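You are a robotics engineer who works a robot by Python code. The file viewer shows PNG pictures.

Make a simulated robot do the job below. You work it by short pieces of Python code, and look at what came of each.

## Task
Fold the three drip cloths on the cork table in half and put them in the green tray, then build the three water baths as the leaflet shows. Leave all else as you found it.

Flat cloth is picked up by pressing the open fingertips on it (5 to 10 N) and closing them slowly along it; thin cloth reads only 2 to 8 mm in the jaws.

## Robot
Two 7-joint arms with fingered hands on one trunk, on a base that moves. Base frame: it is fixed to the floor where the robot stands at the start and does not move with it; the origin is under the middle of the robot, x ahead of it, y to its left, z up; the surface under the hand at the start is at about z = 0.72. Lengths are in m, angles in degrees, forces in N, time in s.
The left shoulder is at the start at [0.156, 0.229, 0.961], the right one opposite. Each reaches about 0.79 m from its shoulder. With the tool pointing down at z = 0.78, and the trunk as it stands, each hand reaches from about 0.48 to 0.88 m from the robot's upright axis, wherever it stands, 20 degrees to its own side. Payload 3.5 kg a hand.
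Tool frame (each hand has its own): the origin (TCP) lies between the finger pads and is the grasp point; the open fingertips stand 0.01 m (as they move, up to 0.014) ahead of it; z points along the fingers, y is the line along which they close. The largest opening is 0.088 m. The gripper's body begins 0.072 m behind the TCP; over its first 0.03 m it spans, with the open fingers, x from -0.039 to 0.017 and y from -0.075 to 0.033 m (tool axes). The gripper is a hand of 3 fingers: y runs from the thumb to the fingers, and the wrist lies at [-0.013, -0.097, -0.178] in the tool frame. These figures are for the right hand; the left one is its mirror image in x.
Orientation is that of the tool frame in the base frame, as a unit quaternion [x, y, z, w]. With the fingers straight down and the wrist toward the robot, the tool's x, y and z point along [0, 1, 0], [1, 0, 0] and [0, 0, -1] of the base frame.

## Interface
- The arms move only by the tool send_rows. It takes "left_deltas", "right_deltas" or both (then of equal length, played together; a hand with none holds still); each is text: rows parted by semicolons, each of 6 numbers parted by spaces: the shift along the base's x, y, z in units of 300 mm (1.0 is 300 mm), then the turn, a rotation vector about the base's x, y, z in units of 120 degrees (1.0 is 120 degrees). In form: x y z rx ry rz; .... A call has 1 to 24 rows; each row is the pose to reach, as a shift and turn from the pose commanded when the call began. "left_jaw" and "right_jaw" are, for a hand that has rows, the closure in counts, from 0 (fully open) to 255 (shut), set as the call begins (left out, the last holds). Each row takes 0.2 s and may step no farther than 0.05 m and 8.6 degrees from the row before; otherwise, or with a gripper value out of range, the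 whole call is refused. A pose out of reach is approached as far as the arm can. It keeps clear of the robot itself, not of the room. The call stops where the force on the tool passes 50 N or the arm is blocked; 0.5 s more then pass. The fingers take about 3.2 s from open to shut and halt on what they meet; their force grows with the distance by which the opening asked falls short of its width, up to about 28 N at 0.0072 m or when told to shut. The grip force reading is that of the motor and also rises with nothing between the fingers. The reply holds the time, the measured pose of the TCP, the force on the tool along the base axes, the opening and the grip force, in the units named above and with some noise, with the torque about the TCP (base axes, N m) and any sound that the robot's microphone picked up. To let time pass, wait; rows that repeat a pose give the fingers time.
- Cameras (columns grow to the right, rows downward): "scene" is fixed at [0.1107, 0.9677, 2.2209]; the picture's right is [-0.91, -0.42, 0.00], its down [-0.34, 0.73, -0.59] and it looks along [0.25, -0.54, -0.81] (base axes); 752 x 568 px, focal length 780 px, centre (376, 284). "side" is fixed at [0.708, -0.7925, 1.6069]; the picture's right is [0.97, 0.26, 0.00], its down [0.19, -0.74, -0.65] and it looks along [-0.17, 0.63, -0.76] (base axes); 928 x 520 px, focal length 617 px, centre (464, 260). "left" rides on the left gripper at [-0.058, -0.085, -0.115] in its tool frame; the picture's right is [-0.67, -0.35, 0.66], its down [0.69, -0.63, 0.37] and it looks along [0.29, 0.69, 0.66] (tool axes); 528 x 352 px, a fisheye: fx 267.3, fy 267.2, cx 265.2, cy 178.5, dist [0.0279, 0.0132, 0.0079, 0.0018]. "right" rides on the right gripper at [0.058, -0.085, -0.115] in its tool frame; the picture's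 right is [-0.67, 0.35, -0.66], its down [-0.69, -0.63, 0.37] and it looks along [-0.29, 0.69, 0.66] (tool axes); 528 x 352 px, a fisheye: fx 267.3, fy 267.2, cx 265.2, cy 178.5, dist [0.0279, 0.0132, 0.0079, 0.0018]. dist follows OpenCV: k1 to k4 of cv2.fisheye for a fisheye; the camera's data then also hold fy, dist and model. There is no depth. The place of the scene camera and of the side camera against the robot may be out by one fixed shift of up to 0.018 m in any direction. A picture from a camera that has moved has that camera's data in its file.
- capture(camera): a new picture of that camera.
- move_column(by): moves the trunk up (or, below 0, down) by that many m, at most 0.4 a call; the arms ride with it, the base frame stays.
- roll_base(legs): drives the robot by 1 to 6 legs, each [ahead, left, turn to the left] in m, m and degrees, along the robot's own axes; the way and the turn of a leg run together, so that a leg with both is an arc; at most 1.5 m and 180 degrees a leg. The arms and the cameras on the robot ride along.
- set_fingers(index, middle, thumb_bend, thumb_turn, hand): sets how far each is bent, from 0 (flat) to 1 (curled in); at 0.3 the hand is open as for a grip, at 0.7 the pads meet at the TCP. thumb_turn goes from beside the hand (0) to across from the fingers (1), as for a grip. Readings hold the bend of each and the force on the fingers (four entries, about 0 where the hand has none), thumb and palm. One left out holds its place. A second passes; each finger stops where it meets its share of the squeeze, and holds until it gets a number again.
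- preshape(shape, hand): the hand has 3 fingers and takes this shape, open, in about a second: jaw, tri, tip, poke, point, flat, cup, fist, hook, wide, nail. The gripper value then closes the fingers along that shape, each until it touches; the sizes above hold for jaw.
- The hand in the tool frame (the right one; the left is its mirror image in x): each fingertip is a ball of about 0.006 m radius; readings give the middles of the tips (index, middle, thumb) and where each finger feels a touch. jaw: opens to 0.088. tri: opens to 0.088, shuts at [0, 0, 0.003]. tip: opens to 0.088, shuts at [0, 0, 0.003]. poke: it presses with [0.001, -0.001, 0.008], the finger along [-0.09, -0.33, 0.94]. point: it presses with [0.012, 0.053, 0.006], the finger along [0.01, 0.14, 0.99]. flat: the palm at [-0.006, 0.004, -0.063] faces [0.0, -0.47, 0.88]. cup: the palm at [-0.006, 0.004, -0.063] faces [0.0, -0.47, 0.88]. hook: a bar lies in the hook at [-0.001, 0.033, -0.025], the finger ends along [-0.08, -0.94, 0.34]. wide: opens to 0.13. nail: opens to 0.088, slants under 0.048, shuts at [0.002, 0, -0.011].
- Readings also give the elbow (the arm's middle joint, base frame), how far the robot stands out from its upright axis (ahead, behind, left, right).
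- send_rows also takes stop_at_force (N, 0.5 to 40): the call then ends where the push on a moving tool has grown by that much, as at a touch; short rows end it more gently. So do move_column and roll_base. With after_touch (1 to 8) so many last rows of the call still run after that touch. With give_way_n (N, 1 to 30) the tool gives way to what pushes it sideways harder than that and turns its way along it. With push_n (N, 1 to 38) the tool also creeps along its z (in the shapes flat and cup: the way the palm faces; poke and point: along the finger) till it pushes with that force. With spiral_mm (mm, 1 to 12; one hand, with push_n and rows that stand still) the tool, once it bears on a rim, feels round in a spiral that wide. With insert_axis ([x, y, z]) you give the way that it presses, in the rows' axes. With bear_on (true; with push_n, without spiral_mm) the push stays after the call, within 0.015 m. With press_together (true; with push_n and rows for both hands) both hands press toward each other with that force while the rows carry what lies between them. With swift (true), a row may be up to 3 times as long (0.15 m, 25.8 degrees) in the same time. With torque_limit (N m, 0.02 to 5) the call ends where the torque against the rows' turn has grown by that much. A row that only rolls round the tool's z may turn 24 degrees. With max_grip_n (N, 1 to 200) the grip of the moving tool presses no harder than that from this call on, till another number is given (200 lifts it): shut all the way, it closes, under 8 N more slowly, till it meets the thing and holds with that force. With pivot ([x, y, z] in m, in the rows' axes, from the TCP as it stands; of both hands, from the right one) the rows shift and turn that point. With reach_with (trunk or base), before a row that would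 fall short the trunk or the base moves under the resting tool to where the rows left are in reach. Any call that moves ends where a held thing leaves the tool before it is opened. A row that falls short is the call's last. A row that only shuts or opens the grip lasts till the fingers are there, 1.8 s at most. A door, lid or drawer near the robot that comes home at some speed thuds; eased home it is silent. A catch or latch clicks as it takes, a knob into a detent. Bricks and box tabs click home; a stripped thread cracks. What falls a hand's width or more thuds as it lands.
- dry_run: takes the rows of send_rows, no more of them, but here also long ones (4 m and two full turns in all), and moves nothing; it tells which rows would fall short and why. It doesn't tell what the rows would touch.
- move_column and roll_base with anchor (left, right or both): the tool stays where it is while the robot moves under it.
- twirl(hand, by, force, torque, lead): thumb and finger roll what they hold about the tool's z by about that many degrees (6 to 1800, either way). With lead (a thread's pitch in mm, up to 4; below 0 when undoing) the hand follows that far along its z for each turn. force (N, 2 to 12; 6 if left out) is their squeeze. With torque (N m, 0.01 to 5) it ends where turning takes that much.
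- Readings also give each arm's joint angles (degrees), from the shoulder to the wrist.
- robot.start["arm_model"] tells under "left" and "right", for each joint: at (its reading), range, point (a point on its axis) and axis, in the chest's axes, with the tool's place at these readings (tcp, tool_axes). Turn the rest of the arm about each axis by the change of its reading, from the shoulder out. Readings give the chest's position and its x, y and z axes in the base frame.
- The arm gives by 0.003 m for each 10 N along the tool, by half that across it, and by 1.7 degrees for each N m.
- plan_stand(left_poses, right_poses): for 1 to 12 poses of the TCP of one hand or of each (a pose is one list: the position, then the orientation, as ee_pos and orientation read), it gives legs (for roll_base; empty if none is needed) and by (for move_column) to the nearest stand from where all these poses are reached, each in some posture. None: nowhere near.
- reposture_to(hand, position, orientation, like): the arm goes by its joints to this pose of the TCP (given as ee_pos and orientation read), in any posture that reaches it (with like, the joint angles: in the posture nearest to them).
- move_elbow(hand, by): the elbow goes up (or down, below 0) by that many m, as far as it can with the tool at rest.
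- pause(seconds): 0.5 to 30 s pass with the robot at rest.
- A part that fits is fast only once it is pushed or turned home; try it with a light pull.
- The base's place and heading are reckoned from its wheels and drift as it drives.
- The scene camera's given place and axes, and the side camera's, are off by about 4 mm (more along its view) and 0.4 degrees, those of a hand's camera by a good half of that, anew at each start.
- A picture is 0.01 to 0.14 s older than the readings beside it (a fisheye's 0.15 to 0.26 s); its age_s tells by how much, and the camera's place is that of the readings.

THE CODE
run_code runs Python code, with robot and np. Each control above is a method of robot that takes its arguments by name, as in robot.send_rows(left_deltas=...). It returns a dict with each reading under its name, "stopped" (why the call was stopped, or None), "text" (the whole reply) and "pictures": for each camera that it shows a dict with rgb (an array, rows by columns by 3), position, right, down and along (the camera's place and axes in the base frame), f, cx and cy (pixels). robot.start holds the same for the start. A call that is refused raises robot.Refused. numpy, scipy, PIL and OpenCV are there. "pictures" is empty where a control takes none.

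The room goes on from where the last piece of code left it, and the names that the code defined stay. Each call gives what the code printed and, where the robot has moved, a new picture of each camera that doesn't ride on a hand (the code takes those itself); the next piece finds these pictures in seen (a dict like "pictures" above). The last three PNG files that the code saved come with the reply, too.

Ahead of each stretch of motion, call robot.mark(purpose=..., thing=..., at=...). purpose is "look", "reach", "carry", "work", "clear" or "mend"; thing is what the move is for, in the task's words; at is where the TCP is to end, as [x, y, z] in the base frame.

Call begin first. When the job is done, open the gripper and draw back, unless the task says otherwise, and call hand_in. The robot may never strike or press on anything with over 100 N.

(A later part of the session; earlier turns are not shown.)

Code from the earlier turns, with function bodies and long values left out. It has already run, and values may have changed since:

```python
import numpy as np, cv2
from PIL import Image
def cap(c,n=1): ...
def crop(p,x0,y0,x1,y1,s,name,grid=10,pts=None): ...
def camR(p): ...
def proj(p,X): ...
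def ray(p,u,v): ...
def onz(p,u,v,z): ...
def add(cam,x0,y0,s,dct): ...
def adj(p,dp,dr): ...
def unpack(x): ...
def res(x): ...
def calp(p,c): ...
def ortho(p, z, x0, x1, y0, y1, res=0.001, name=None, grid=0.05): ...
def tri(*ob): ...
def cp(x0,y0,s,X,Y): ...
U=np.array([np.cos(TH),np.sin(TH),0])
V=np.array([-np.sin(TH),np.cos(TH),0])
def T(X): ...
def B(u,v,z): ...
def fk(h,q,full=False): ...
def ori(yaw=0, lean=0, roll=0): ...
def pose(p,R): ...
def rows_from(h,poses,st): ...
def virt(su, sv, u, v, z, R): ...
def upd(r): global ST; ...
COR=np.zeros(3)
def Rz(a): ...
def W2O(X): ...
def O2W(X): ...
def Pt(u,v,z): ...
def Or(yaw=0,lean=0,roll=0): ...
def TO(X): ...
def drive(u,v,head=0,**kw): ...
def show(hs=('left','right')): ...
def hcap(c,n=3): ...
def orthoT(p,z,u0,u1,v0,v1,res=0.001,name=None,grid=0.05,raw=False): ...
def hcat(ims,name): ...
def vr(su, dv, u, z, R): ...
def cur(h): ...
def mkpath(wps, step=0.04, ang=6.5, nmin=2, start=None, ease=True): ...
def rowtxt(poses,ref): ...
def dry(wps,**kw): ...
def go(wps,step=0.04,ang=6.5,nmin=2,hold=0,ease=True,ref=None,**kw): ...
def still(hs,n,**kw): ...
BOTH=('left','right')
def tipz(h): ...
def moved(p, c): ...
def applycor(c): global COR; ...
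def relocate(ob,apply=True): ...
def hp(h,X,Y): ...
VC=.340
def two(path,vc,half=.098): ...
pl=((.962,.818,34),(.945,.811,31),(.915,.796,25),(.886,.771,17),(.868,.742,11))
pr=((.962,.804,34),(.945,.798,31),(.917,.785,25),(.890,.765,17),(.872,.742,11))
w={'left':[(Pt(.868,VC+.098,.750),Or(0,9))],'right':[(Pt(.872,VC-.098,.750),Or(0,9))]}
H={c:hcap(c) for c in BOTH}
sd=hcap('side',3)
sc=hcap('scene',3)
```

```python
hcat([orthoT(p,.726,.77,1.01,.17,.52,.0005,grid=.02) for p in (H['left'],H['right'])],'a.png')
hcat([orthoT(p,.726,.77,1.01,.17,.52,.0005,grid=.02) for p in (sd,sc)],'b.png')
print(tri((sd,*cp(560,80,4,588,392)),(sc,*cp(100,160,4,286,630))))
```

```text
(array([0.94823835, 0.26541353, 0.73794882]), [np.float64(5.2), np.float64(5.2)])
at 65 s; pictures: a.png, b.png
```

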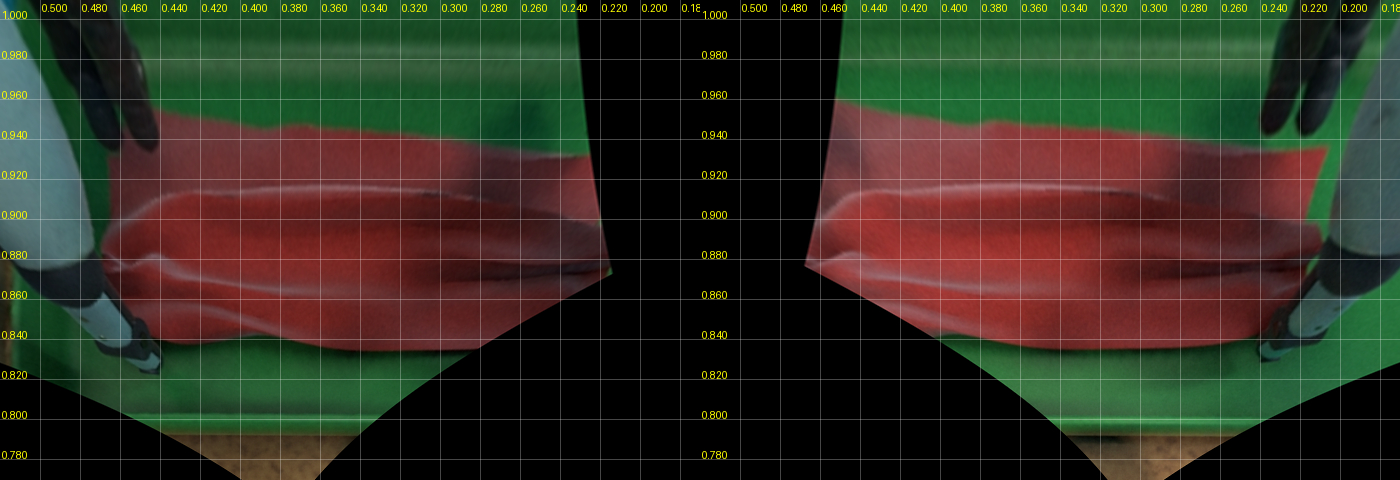

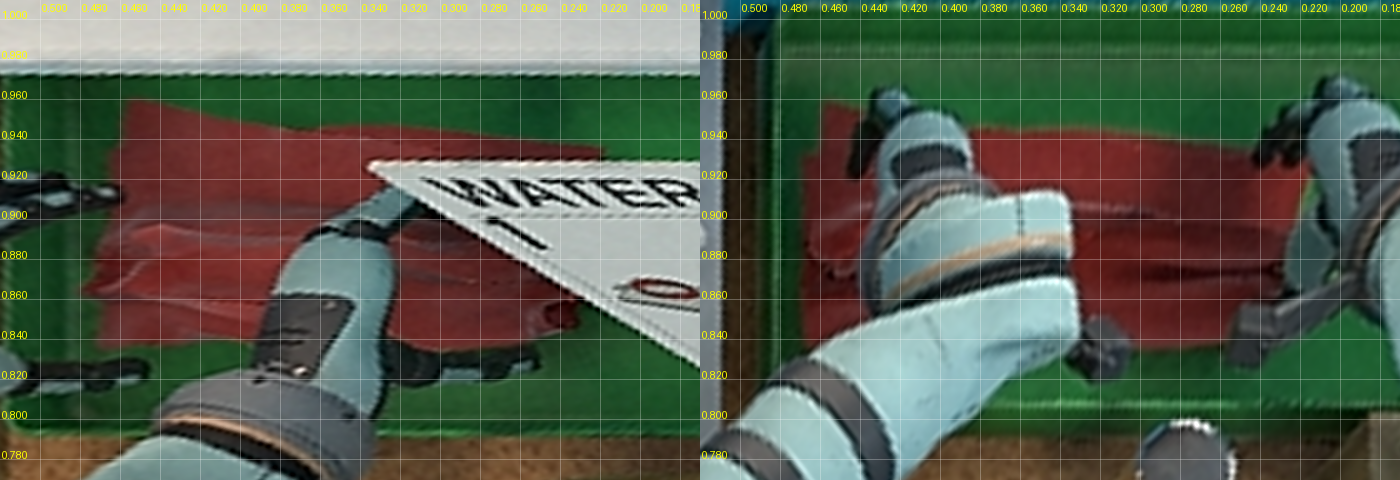

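```python
w={'left':[(Pt(.885,VC+.098,.755),Or(0,11)),(Pt(.896,VC+.098,.746),Or(0,11))],'right':[(Pt(.888,VC-.094,.757),Or(0,11)),(Pt(.899,VC-.092,.746),Or(0,11))]}
if dry(w):
    robot.mark(purpose='work',thing='red drip cloth',at=Pt(.87,VC-.092,.743).tolist())
    go(w,nmin=4)
    Uo=Rz(COR[2])@U
    def drag(dist,n0,n1): return '; '.join(' '.join(f'{x:.5f}' for x in [*(-dist*Uo/.3*np.clip((k-n0)/n1,0,1)),0,0,0]) for k in range(1,n0+n1+1))
    r=upd(robot.send_rows(left_deltas=drag(.024,5,6),right_deltas=drag(.032,5,6),push_n=4)); show(); print(tipz('left'),tipz('right'))
    H={c:hcap(c) for c in BOTH}
    hcat([Image.fromarray(H[c]['rgb']).resize((792,528),Image.BICUBIC) for c in BOTH],'a.png')
    sd=hcap('side',3); sc=hcap('scene',3)
    hcat([orthoT(p,.726,.77,1.01,.17,.52,.0005,grid=.02) for p in (H['left'],H['right'])],'b.png')
    hcat([orthoT(p,.726,.77,1.01,.17,.52,.0005,grid=.02) for p in (sd,sc)],'c.png')
```

```text
dry 2 rows: every row is in reach
left uvz [0.873  0.4376 0.7421] F [1.9, -0.2, 8.6] w 0.0735 grip 0.0 ff [0.0, 0.0, 0.0, 0.0, 0.0, 0.0] elb [0.5248 0.6407 0.882 ] q [114.9, 42.1, -68.6, 63.4, 71.1, -74.4, 75.6]
right uvz [0.8667 0.2483 0.742 ] F [1.7, -0.2, 6.8] w 0.0711 grip 0.1 ff [0.0, 0.0, 0.0, 0.0, 0.1, 0.0] elb [0.5136 0.0508 0.922 ] q [123.8, 45.7, -87.3, 65.8, -135.9, 63.9, -136.8]
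[[0.9156 0.4319 0.7462]
 [0.9153 0.4464 0.7473]
 [0.832  0.4371 0.7314]] [[0.9088 0.2535 0.7473]
 [0.9092 0.2385 0.7471]
 [0.8248 0.2487 0.7315]]
at 69 s; pictures: scene, side, a.png, b.png, c.png
```

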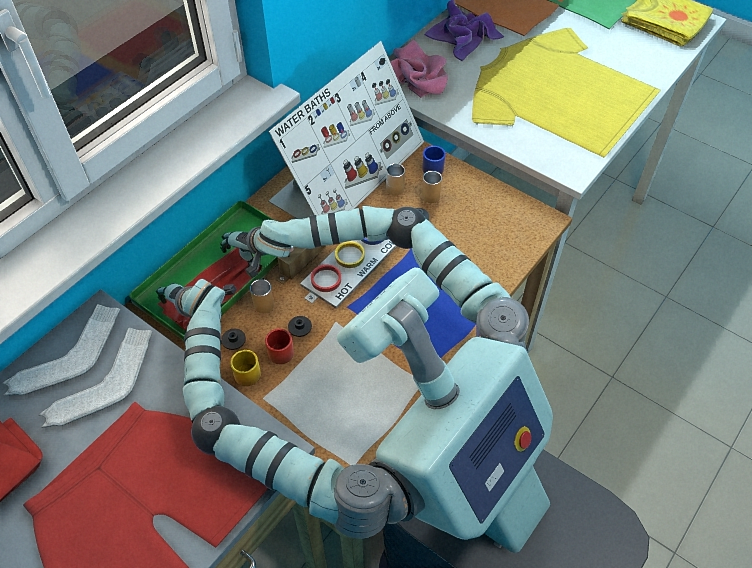

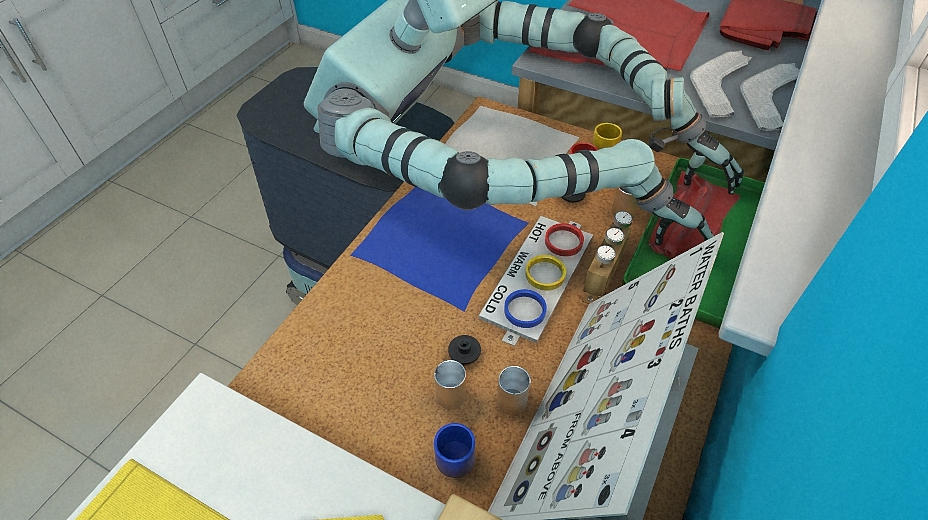

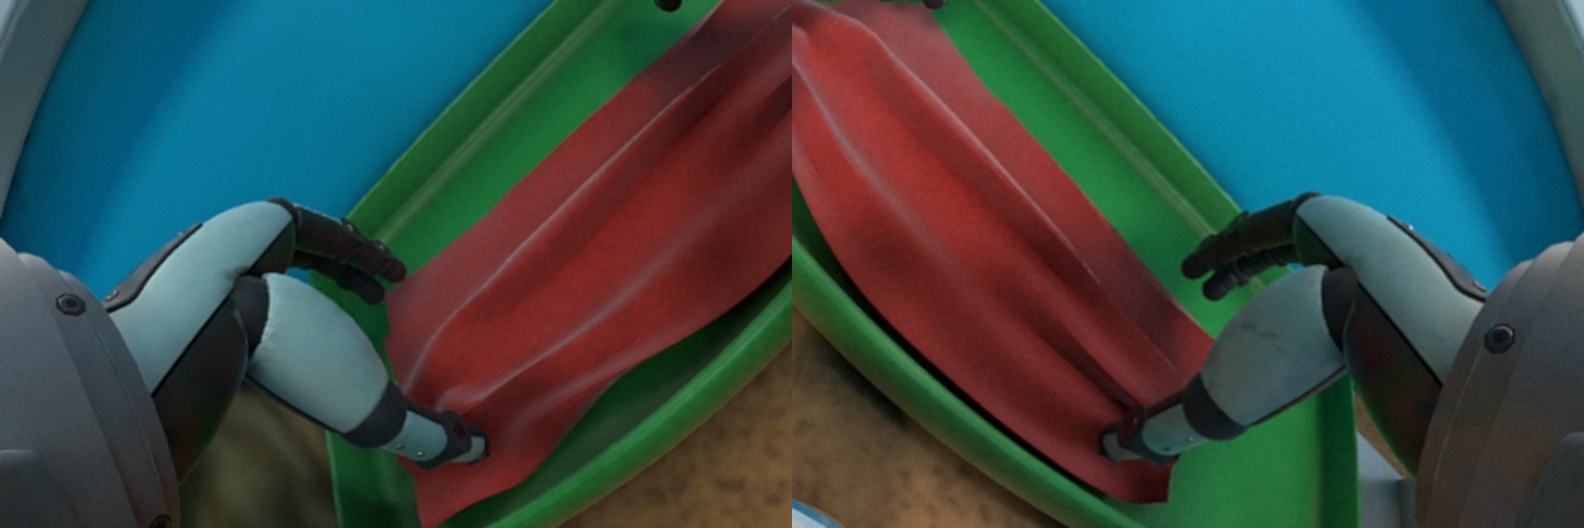

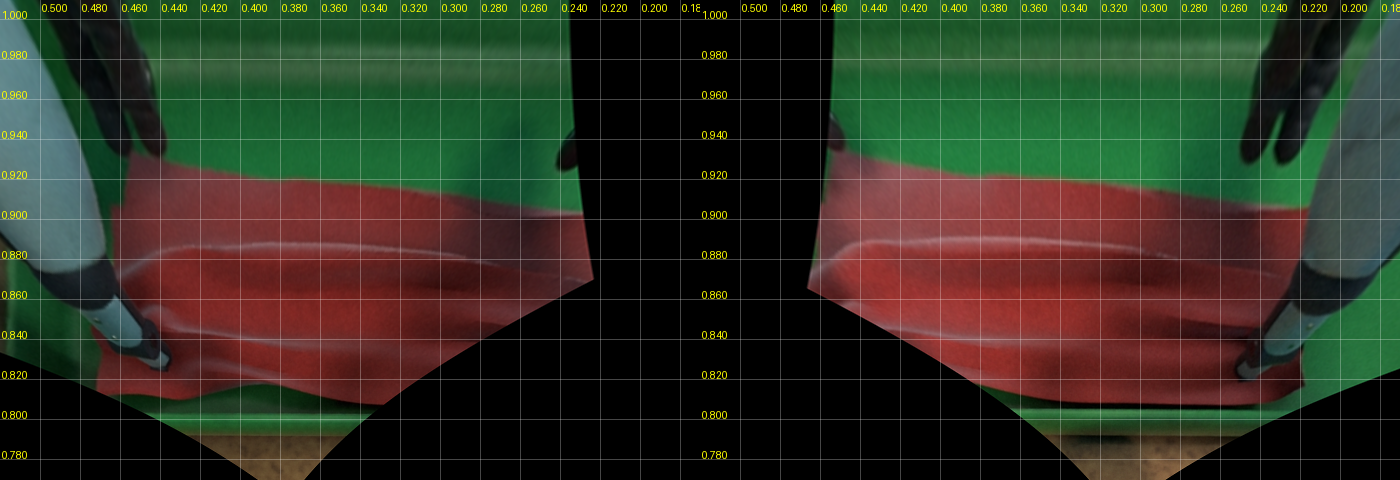

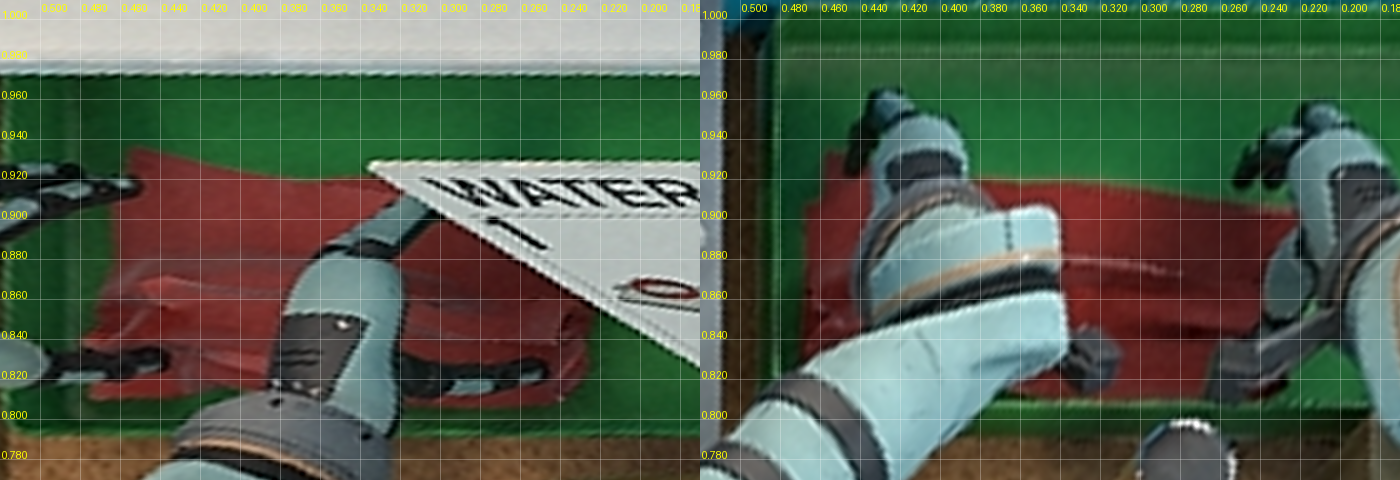

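```python
w={'left':[(Pt(.870,VC+.097,.757),Or(0,7)),(Pt(.862,VC+.095,.753),Or(0,1.5)),(Pt(.861,VC+.095,.738),Or(0,1.0))],'right':[(Pt(.864,VC-.092,.757),Or(0,7)),(Pt(.856,VC-.092,.753),Or(0,1.5)),(Pt(.855,VC-.092,.738),Or(0,1.0))]}
if dry({h:w[h]+[(w[h][-1][0]+.02*Uo,w[h][-1][1])] for h in w}):
    go(w,nmin=7,left_jaw=80,right_jaw=95)
    still(BOTH,5,push_n=4); show(); print(tipz('left'),tipz('right'))
    r=upd(robot.send_rows(left_deltas=drag(-.018,0,7),right_deltas=drag(-.022,0,7),push_n=4,left_jaw=0,right_jaw=0)); show(); print(tipz('left'),tipz('right'))
    H={c:hcap(c) for c in BOTH}
    hcat([Image.fromarray(H[c]['rgb']).resize((792,528),Image.BICUBIC) for c in BOTH],'a.png')
    sd=hcap('side',3); sc=hcap('scene',3)
    hcat([orthoT(p,.726,.77,1.01,.17,.52,.0005,grid=.02) for p in (H['left'],H['right'])],'b.png')
    hcat([orthoT(p,.726,.77,1.01,.17,.52,.0005,grid=.02) for p in (sd,sc)],'c.png')
```

```text
dry 4 rows: every row is in reach
left uvz [0.861 0.435 0.735] F [0.7, 1.3, 4.1] w 0.0333 grip 0.9 ff [0.1, 0.1, 0.0, 0.0, 0.0, 0.1] elb [0.5286 0.6221 0.885 ] q [116.4, 38.8, -66.5, 56.2, 81.9, -81.5, 69.9]
right uvz [0.8556 0.2481 0.7352] F [-2.0, -0.2, 3.7] w 0.0549 grip 0.0 ff [0.0, 0.0, 0.0, 0.0, 0.0, 0.0] elb [0.5163 0.0677 0.926 ] q [125.1, 42.7, -87.2, 58.4, -125.3, 70.0, -149.3]
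[[0.8818 0.43   0.7327]
 [0.8807 0.4441 0.7319]
 [0.8395 0.4346 0.7326]] [[0.8889 0.2525 0.7324]
 [0.8894 0.2394 0.7336]
 [0.8219 0.2485 0.7315]]
left uvz [0.8797 0.4351 0.7333] F [-0.5, 1.4, 2.8] w 0.0823 grip 0.0 ff [0.0, 0.0, 0.1, 0.1, 0.1, 0.0] elb [0.5302 0.599  0.885 ] q [117.3, 34.5, -65.9, 46.4, 81.0, -77.9, 63.6]
right uvz [0.8785 0.2486 0.7337] F [-2.6, 1.6, 5.0] w 0.0823 grip 0.0 ff [0.1, 0.1, 0.0, 0.1, 0.1, 0.1] elb [0.5219 0.0953 0.916 ] q [124.5, 37.2, -86.1, 46.4, -122.2, 67.9, -156.0]
[[0.9296 0.4305 0.7324]
 [0.9305 0.4444 0.7319]
 [0.8293 0.4351 0.731 ]] [[0.9275 0.2533 0.733 ]
 [0.9266 0.2388 0.7322]
 [0.8268 0.2485 0.7305]]
at 74 s; pictures: scene, side, a.png, b.png, c.png
```

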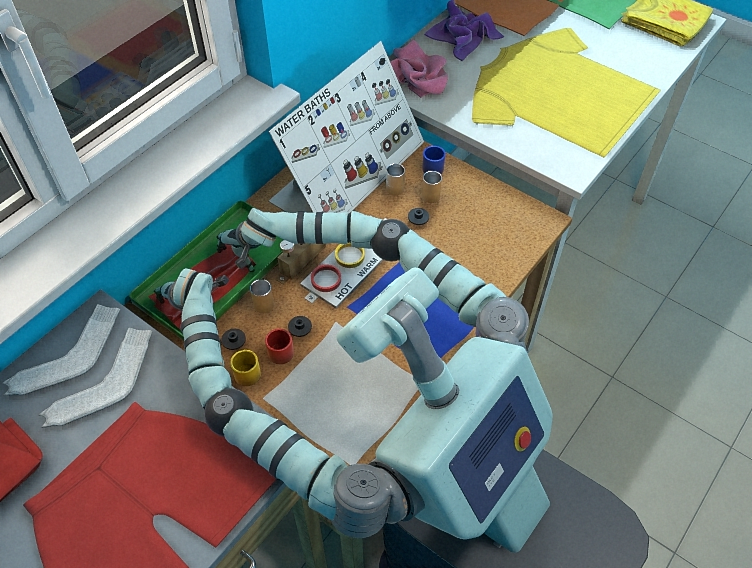

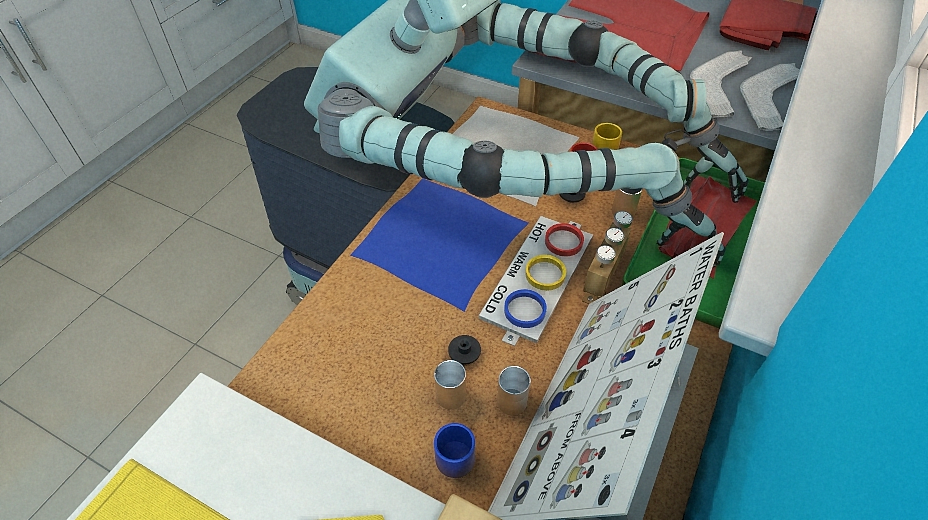

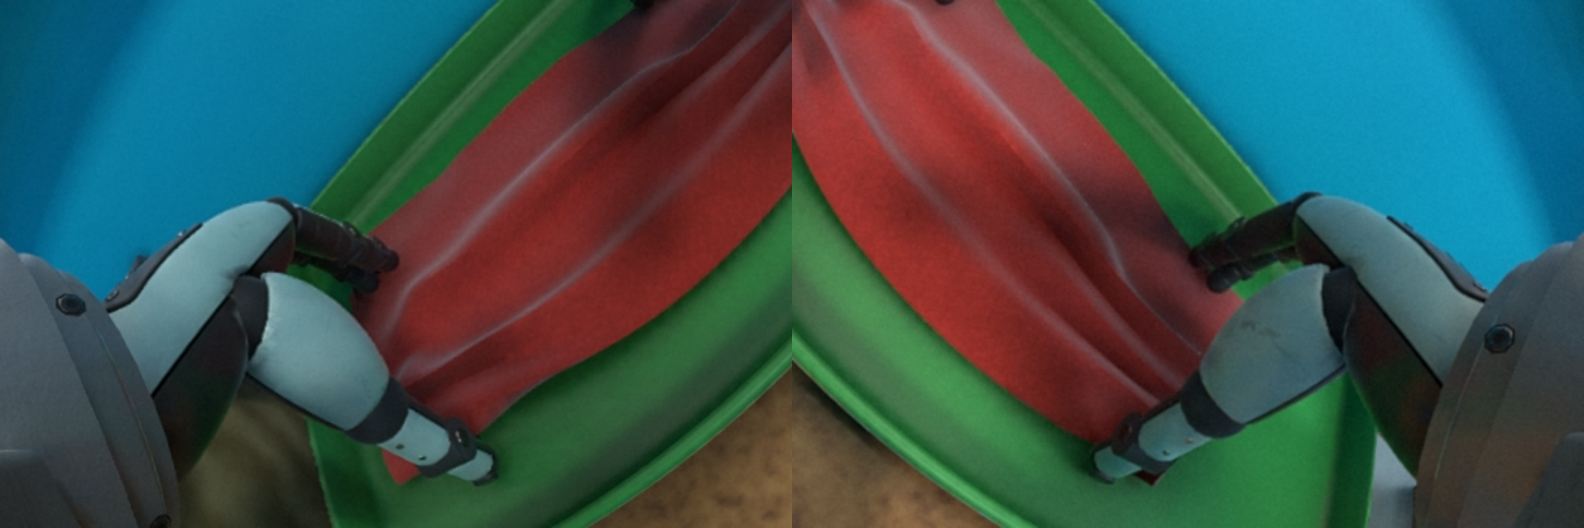

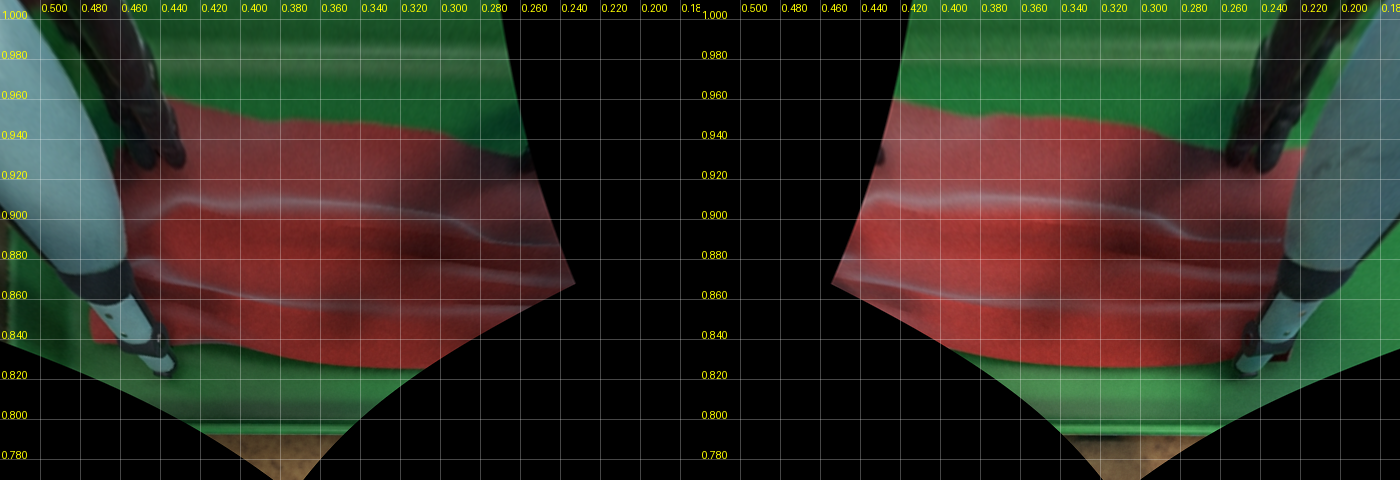

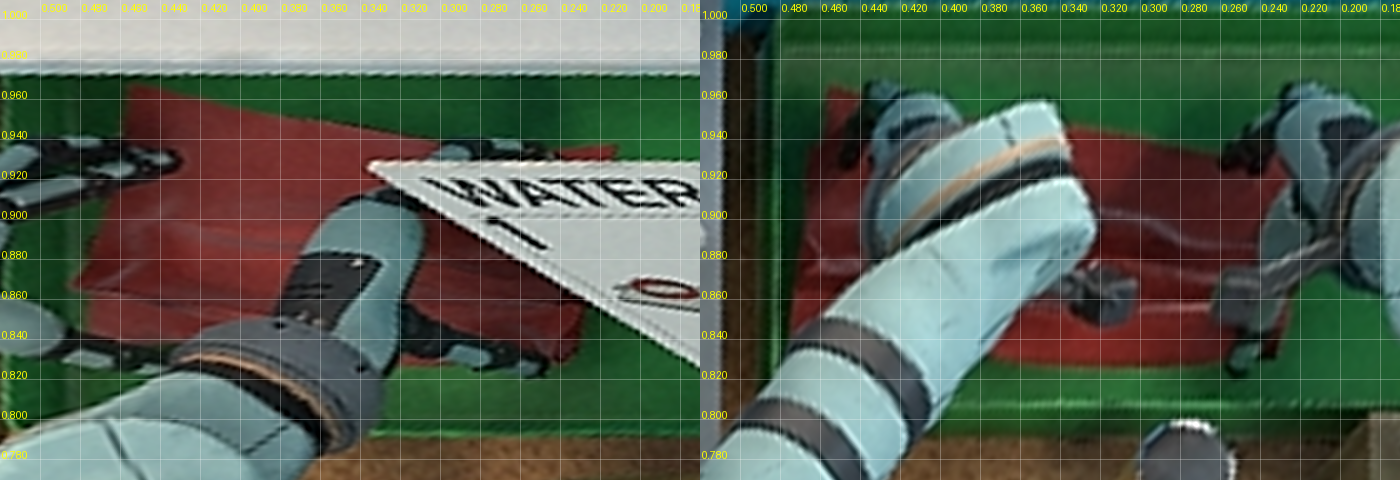

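```python
robot.mark(purpose='clear',thing='red drip cloth',at=Pt(.60,VC-.098,.88).tolist())
w={h:[(Pt(u,VC+s*.096,z),Or(0,l)) for u,z,l in ((.876,.775,3),(.84,.845,5),(.74,.885,4),(.60,.87,1))] for h,s in (('left',1),('right',-1))}
if dry(w):
    go(w,step=0.035); show()
    H={c:hcap(c) for c in BOTH}
    hcat([Image.fromarray(H[c]['rgb']).resize((792,528),Image.BICUBIC) for c in BOTH],'a.png')
    sd=hcap('side',3); sc=hcap('scene',3)
    hcat([orthoT(p,.726,.77,1.01,.17,.52,.0005,grid=.02) for p in (sd,sc)],'c.png')
```

```text
dry 11 rows: every row is in reach
left uvz [0.5996 0.4367 0.8685] F [1.4, 0.0, -1.2] w 0.0829 grip 0.0 ff [0.1, 0.0, 0.0, 0.0, 0.0, 0.0] elb [0.4625 0.7322 1.004 ] q [137.6, 66.6, -70.3, 121.1, 119.3, -115.2, 123.8]
right uvz [0.5992 0.2429 0.8681] F [0.7, 1.2, 1.0] w 0.0833 grip 0.2 ff [0.1, 0.1, 0.0, 0.1, 0.1, 0.0] elb [ 0.4212 -0.0475  1.038 ] q [149.8, 72.0, -86.3, 122.4, -125.9, 100.0, -127.8]
at 77 s; pictures: scene, side, a.png, c.png
```

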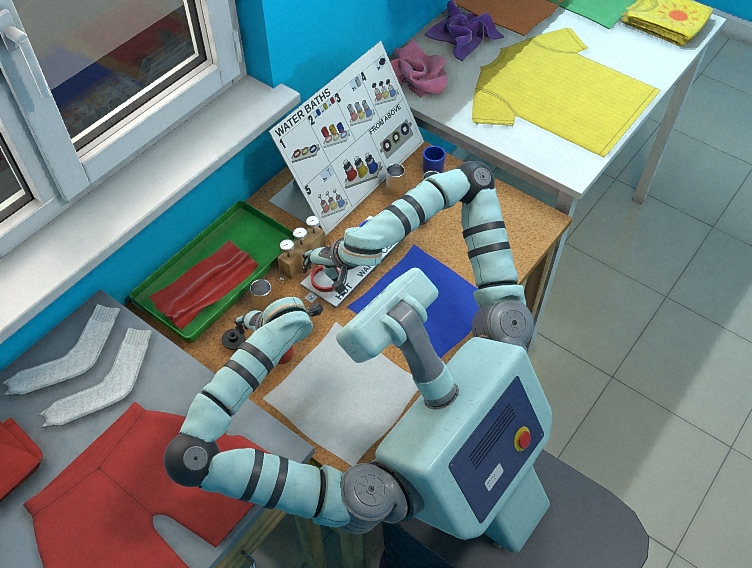

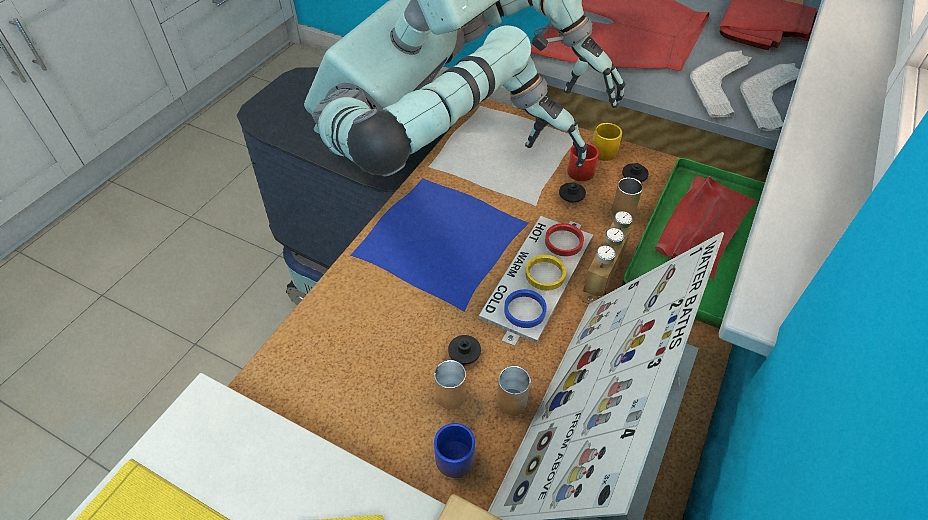

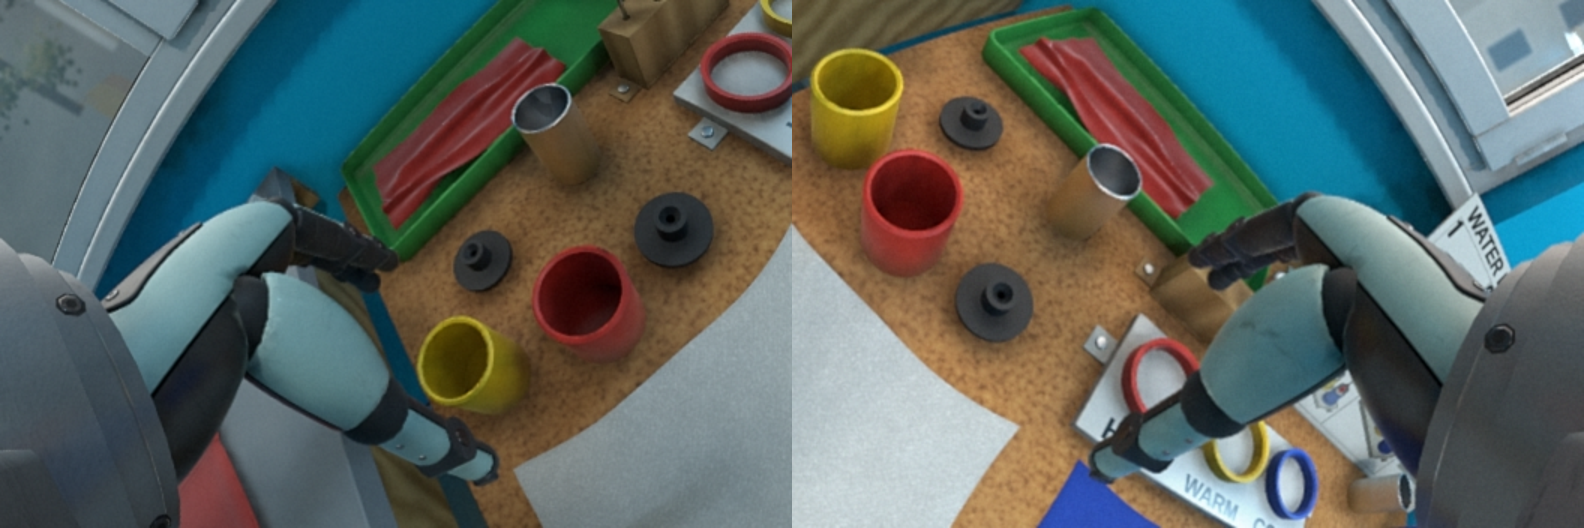

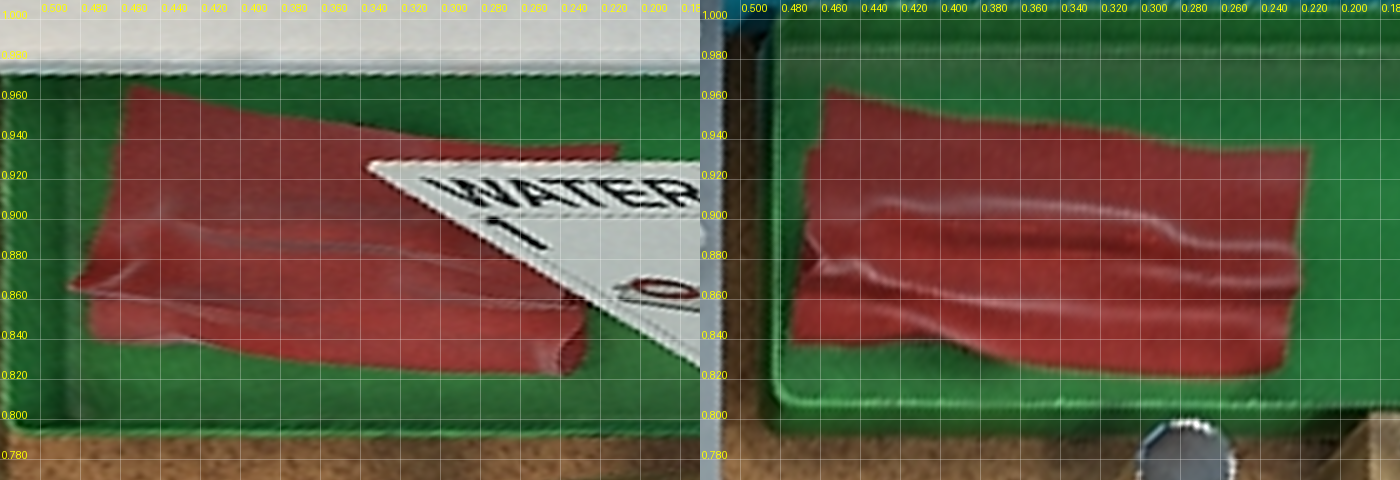

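```python
HL0={c:H[c] for c in BOTH}   # close views of the left parts, kept for later
robot.mark(purpose='reach',thing='blue drip cloth',at=Pt(.45,.176,.729).tolist())
r=drive(-0.095,0.078); show()
H={c:hcap(c) for c in BOTH}
hcat([Image.fromarray(H[c]['rgb']).resize((792,528),Image.BICUBIC) for c in BOTH],'a.png')
hcat([orthoT(H[c],.72,.28,.75,-.12,.28,.0006,grid=.02) for c in BOTH],'b.png')
```

```text
stand [-0.0943  0.0719] 0.13
left uvz [0.4655 0.1608 0.8683] F [0.1, -0.1, -0.1] w 0.0829 grip 0.1 ff [0.1, 0.1, 0.0, 0.0, 0.0, 0.0] elb [0.3246 0.4554 1.004 ] q [137.6, 66.5, -70.4, 121.1, 119.4, -115.2, 123.8]
right uvz [ 0.4684 -0.0324  0.8684] F [0.1, -1.0, 0.7] w 0.0833 grip 0.1 ff [0.0, 0.0, 0.1, 0.0, 0.0, 0.0] elb [ 0.2947 -0.325   1.038 ] q [149.8, 71.9, -86.3, 122.4, -125.8, 100.0, -127.9]
at 79 s; pictures: scene, side, a.png, b.png
```

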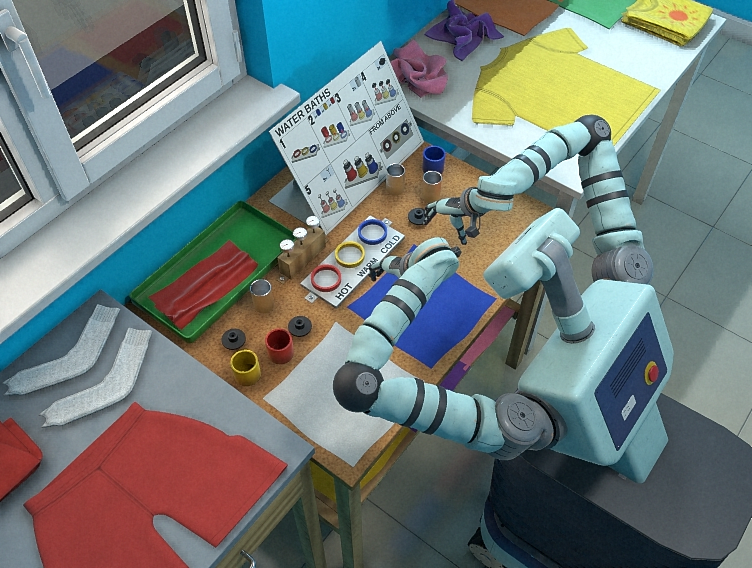

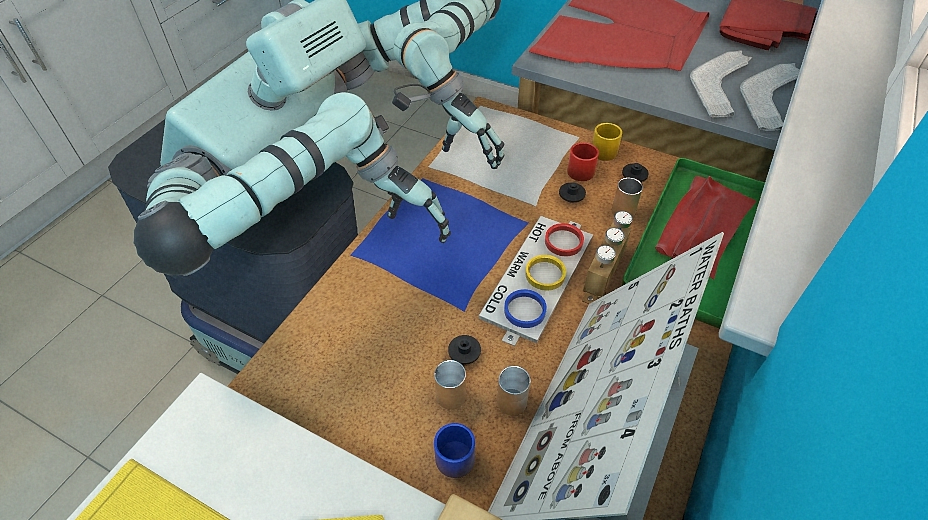

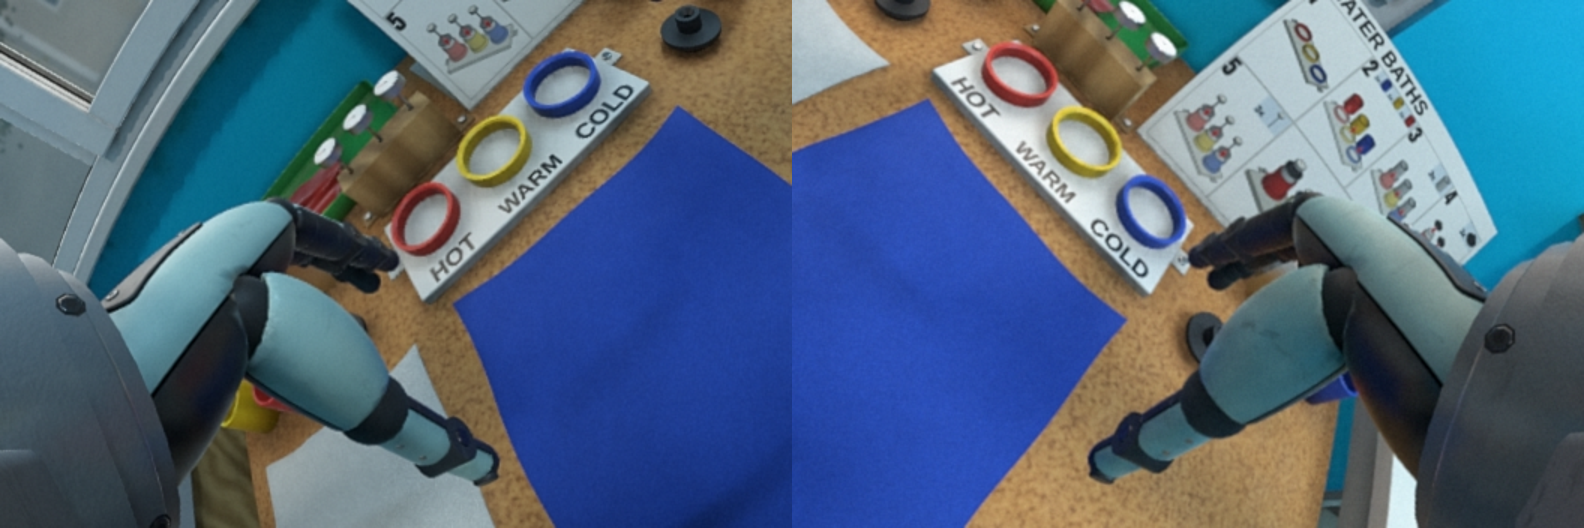

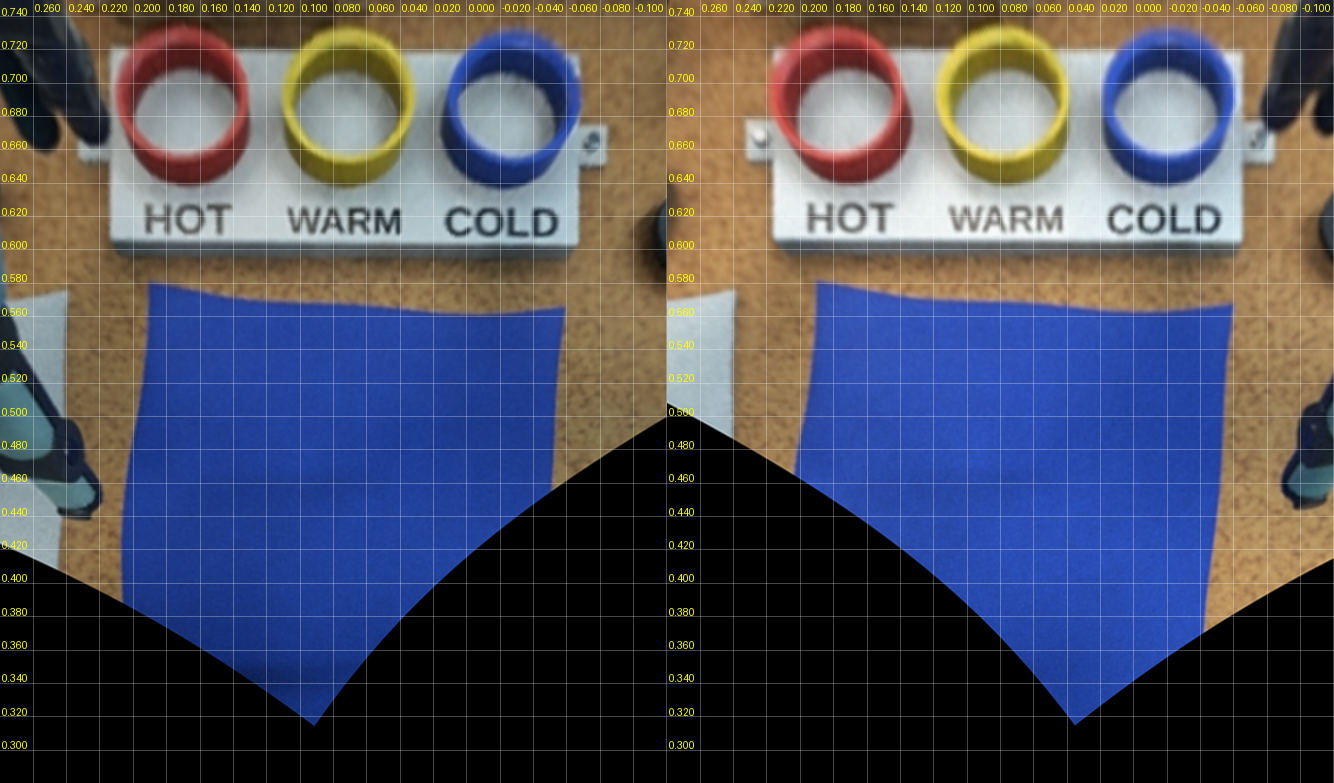

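```python
HB0={c:H[c] for c in BOTH}
ob=[(H[h],k,hp(h,X,Y)) for h,k,X,Y in [('left','HN',424,299),('left','CN',650,85),('left','bFL',454,305),('left','bFR',679,106),('left','wFR',416,345),('left','sC',607,56),('right','HN',933,69),('right','CN',1147,294),('right','bFL',928,98),('right','bFR',1127,320),('right','wFR',890,65),('right','sH',976,46)]]
c=relocate(ob); HB0={h:moved(H[h],c) for h in BOTH}
pin={'left':(.455,.178),'right':(.445,-.019)}; yw=-3.2; ln={'left':0.8,'right':0.5}
w={h:[(Pt(pin[h][0]+.003,pin[h][1],.79),Or(yw,ln[h])),(Pt(*pin[h],.734),Or(yw,ln[h]))] for h in BOTH}
if dry(w):
    go(w,step=0.025,left_jaw=80,right_jaw=80)
    r=still(BOTH,8,push_n=6); show()
    for h in BOTH: print(h,round(np.array(r[h+'_torque'])@V,2),r[h+'_fingertips'],tipz(h).tolist())
```

```text
shift [0.0002 0.0028] deg 0.36 res [ 0.   1.1 -0.4 -0.5 -0.4 -0.8 -1.4  0.4 -0.2 -1.3 -0.1  0.8 -0.1  1.2
  0.5  0.8 -0.1  1.1 -1.4  0.4  0.2 -0.2 -0.4  0.4]
dry 5 rows: every row is in reach
left uvz [0.4563 0.1784 0.7303] F [0.0, 1.9, 5.3] w 0.0595 grip 0.0 ff [0.1, 0.1, 0.0, 0.0, 0.1, 0.0] elb [0.333  0.4827 0.922 ] q [116.6, 68.2, -73.2, 133.9, 92.8, -104.7, 123.8]
right uvz [ 0.446  -0.019   0.7302] F [-0.8, -0.4, 5.3] w 0.0605 grip 0.1 ff [0.0, 0.0, 0.0, 0.0, 0.1, 0.0] elb [ 0.3415 -0.3021  0.988 ] q [136.3, 64.8, -94.3, 134.4, -145.6, 98.6, -103.2]
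left 0.08 [[-0.0052, 0.0363, 0.0035], [0.009, 0.0356, 0.0022], [0.0001, -0.0372, 0.0019]] [[0.4923, 0.1712, 0.7274], [0.4923, 0.1854, 0.7286], [0.4192, 0.1805, 0.7278]]
right 0.12 [[0.0042, 0.0359, 0.0027], [-0.0091, 0.0367, 0.0029], [0.0001, -0.037, 0.0022]] [[0.4821, -0.0167, 0.7278], [0.4822, -0.03, 0.7277], [0.4091, -0.017, 0.7277]]
at 84 s; pictures: scene, side
```

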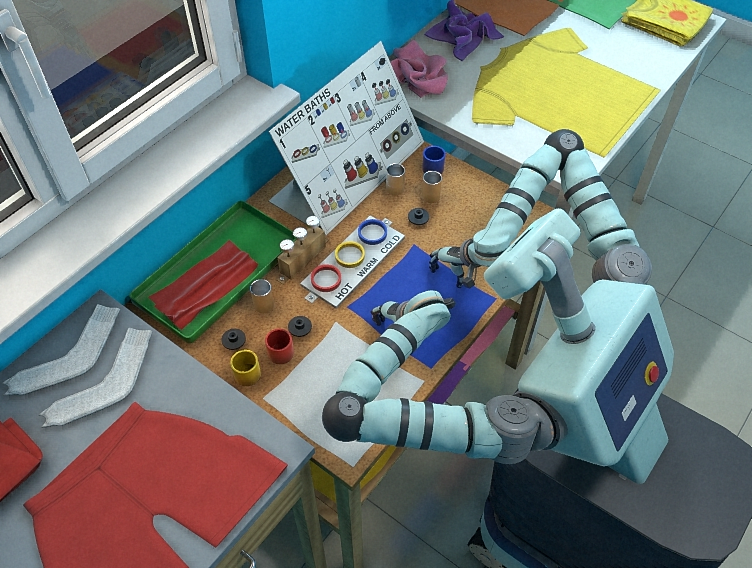

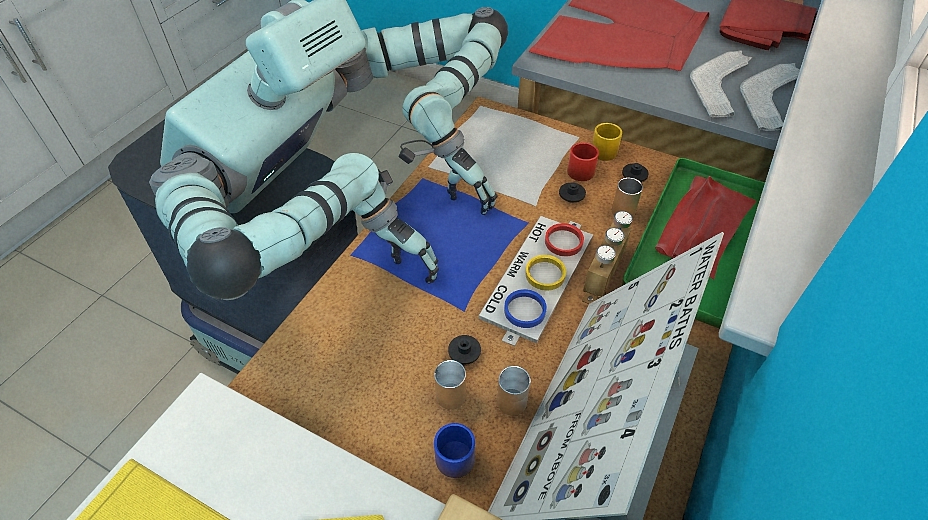

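```python
r=still(BOTH,3,push_n=6,left_jaw=255,right_jaw=255); show(); print(r['time'])
for h in BOTH: print(h,r[h+'_fingertips'],tipz(h).tolist())
H={c:hcap(c) for c in BOTH}
hcat([Image.fromarray(H[c]['rgb']).resize((792,528),Image.BICUBIC) for c in BOTH],'a.png')
sd=hcap('side',3); sc=hcap('scene',3)
hcat([orthoT(p,.721,.30,.60,-.09,.25,.0005,grid=.02) for p in (sd,sc)],'c.png')
```

```text
left uvz [0.4551 0.1778 0.7303] F [-2.4, 0.6, 6.2] w 0.0 grip 28.5 ff [0.1, 0.1, 0.0, 0.0, 0.0, 0.0] elb [0.333  0.4827 0.921 ] q [116.5, 68.2, -73.1, 133.9, 92.8, -104.4, 123.6]
right uvz [ 0.4458 -0.0187  0.7303] F [-2.3, 0.5, 6.7] w 0.0 grip 27.9 ff [0.1, 0.0, 0.1, 0.0, 0.0, 0.0] elb [ 0.3415 -0.3021  0.987 ] q [136.3, 64.7, -94.4, 134.3, -145.6, 98.5, -103.2]
87.9
left [[-0.005, -0.0037, 0.0011], [0.0092, -0.0045, 0.0014], [-0.0001, -0.0127, 0.0022]] [[0.4512, 0.1731, 0.7292], [0.4512, 0.1873, 0.7288], [0.4425, 0.1784, 0.7279]]
right [[0.0041, -0.0013, 0.0016], [-0.0088, -0.0018, 0.003], [0.0008, -0.0116, 0.0019]] [[0.4447, -0.0146, 0.7287], [0.4436, -0.0274, 0.7273], [0.4343, -0.0173, 0.7283]]
at 88 s; pictures: scene, side, a.png, c.png
```

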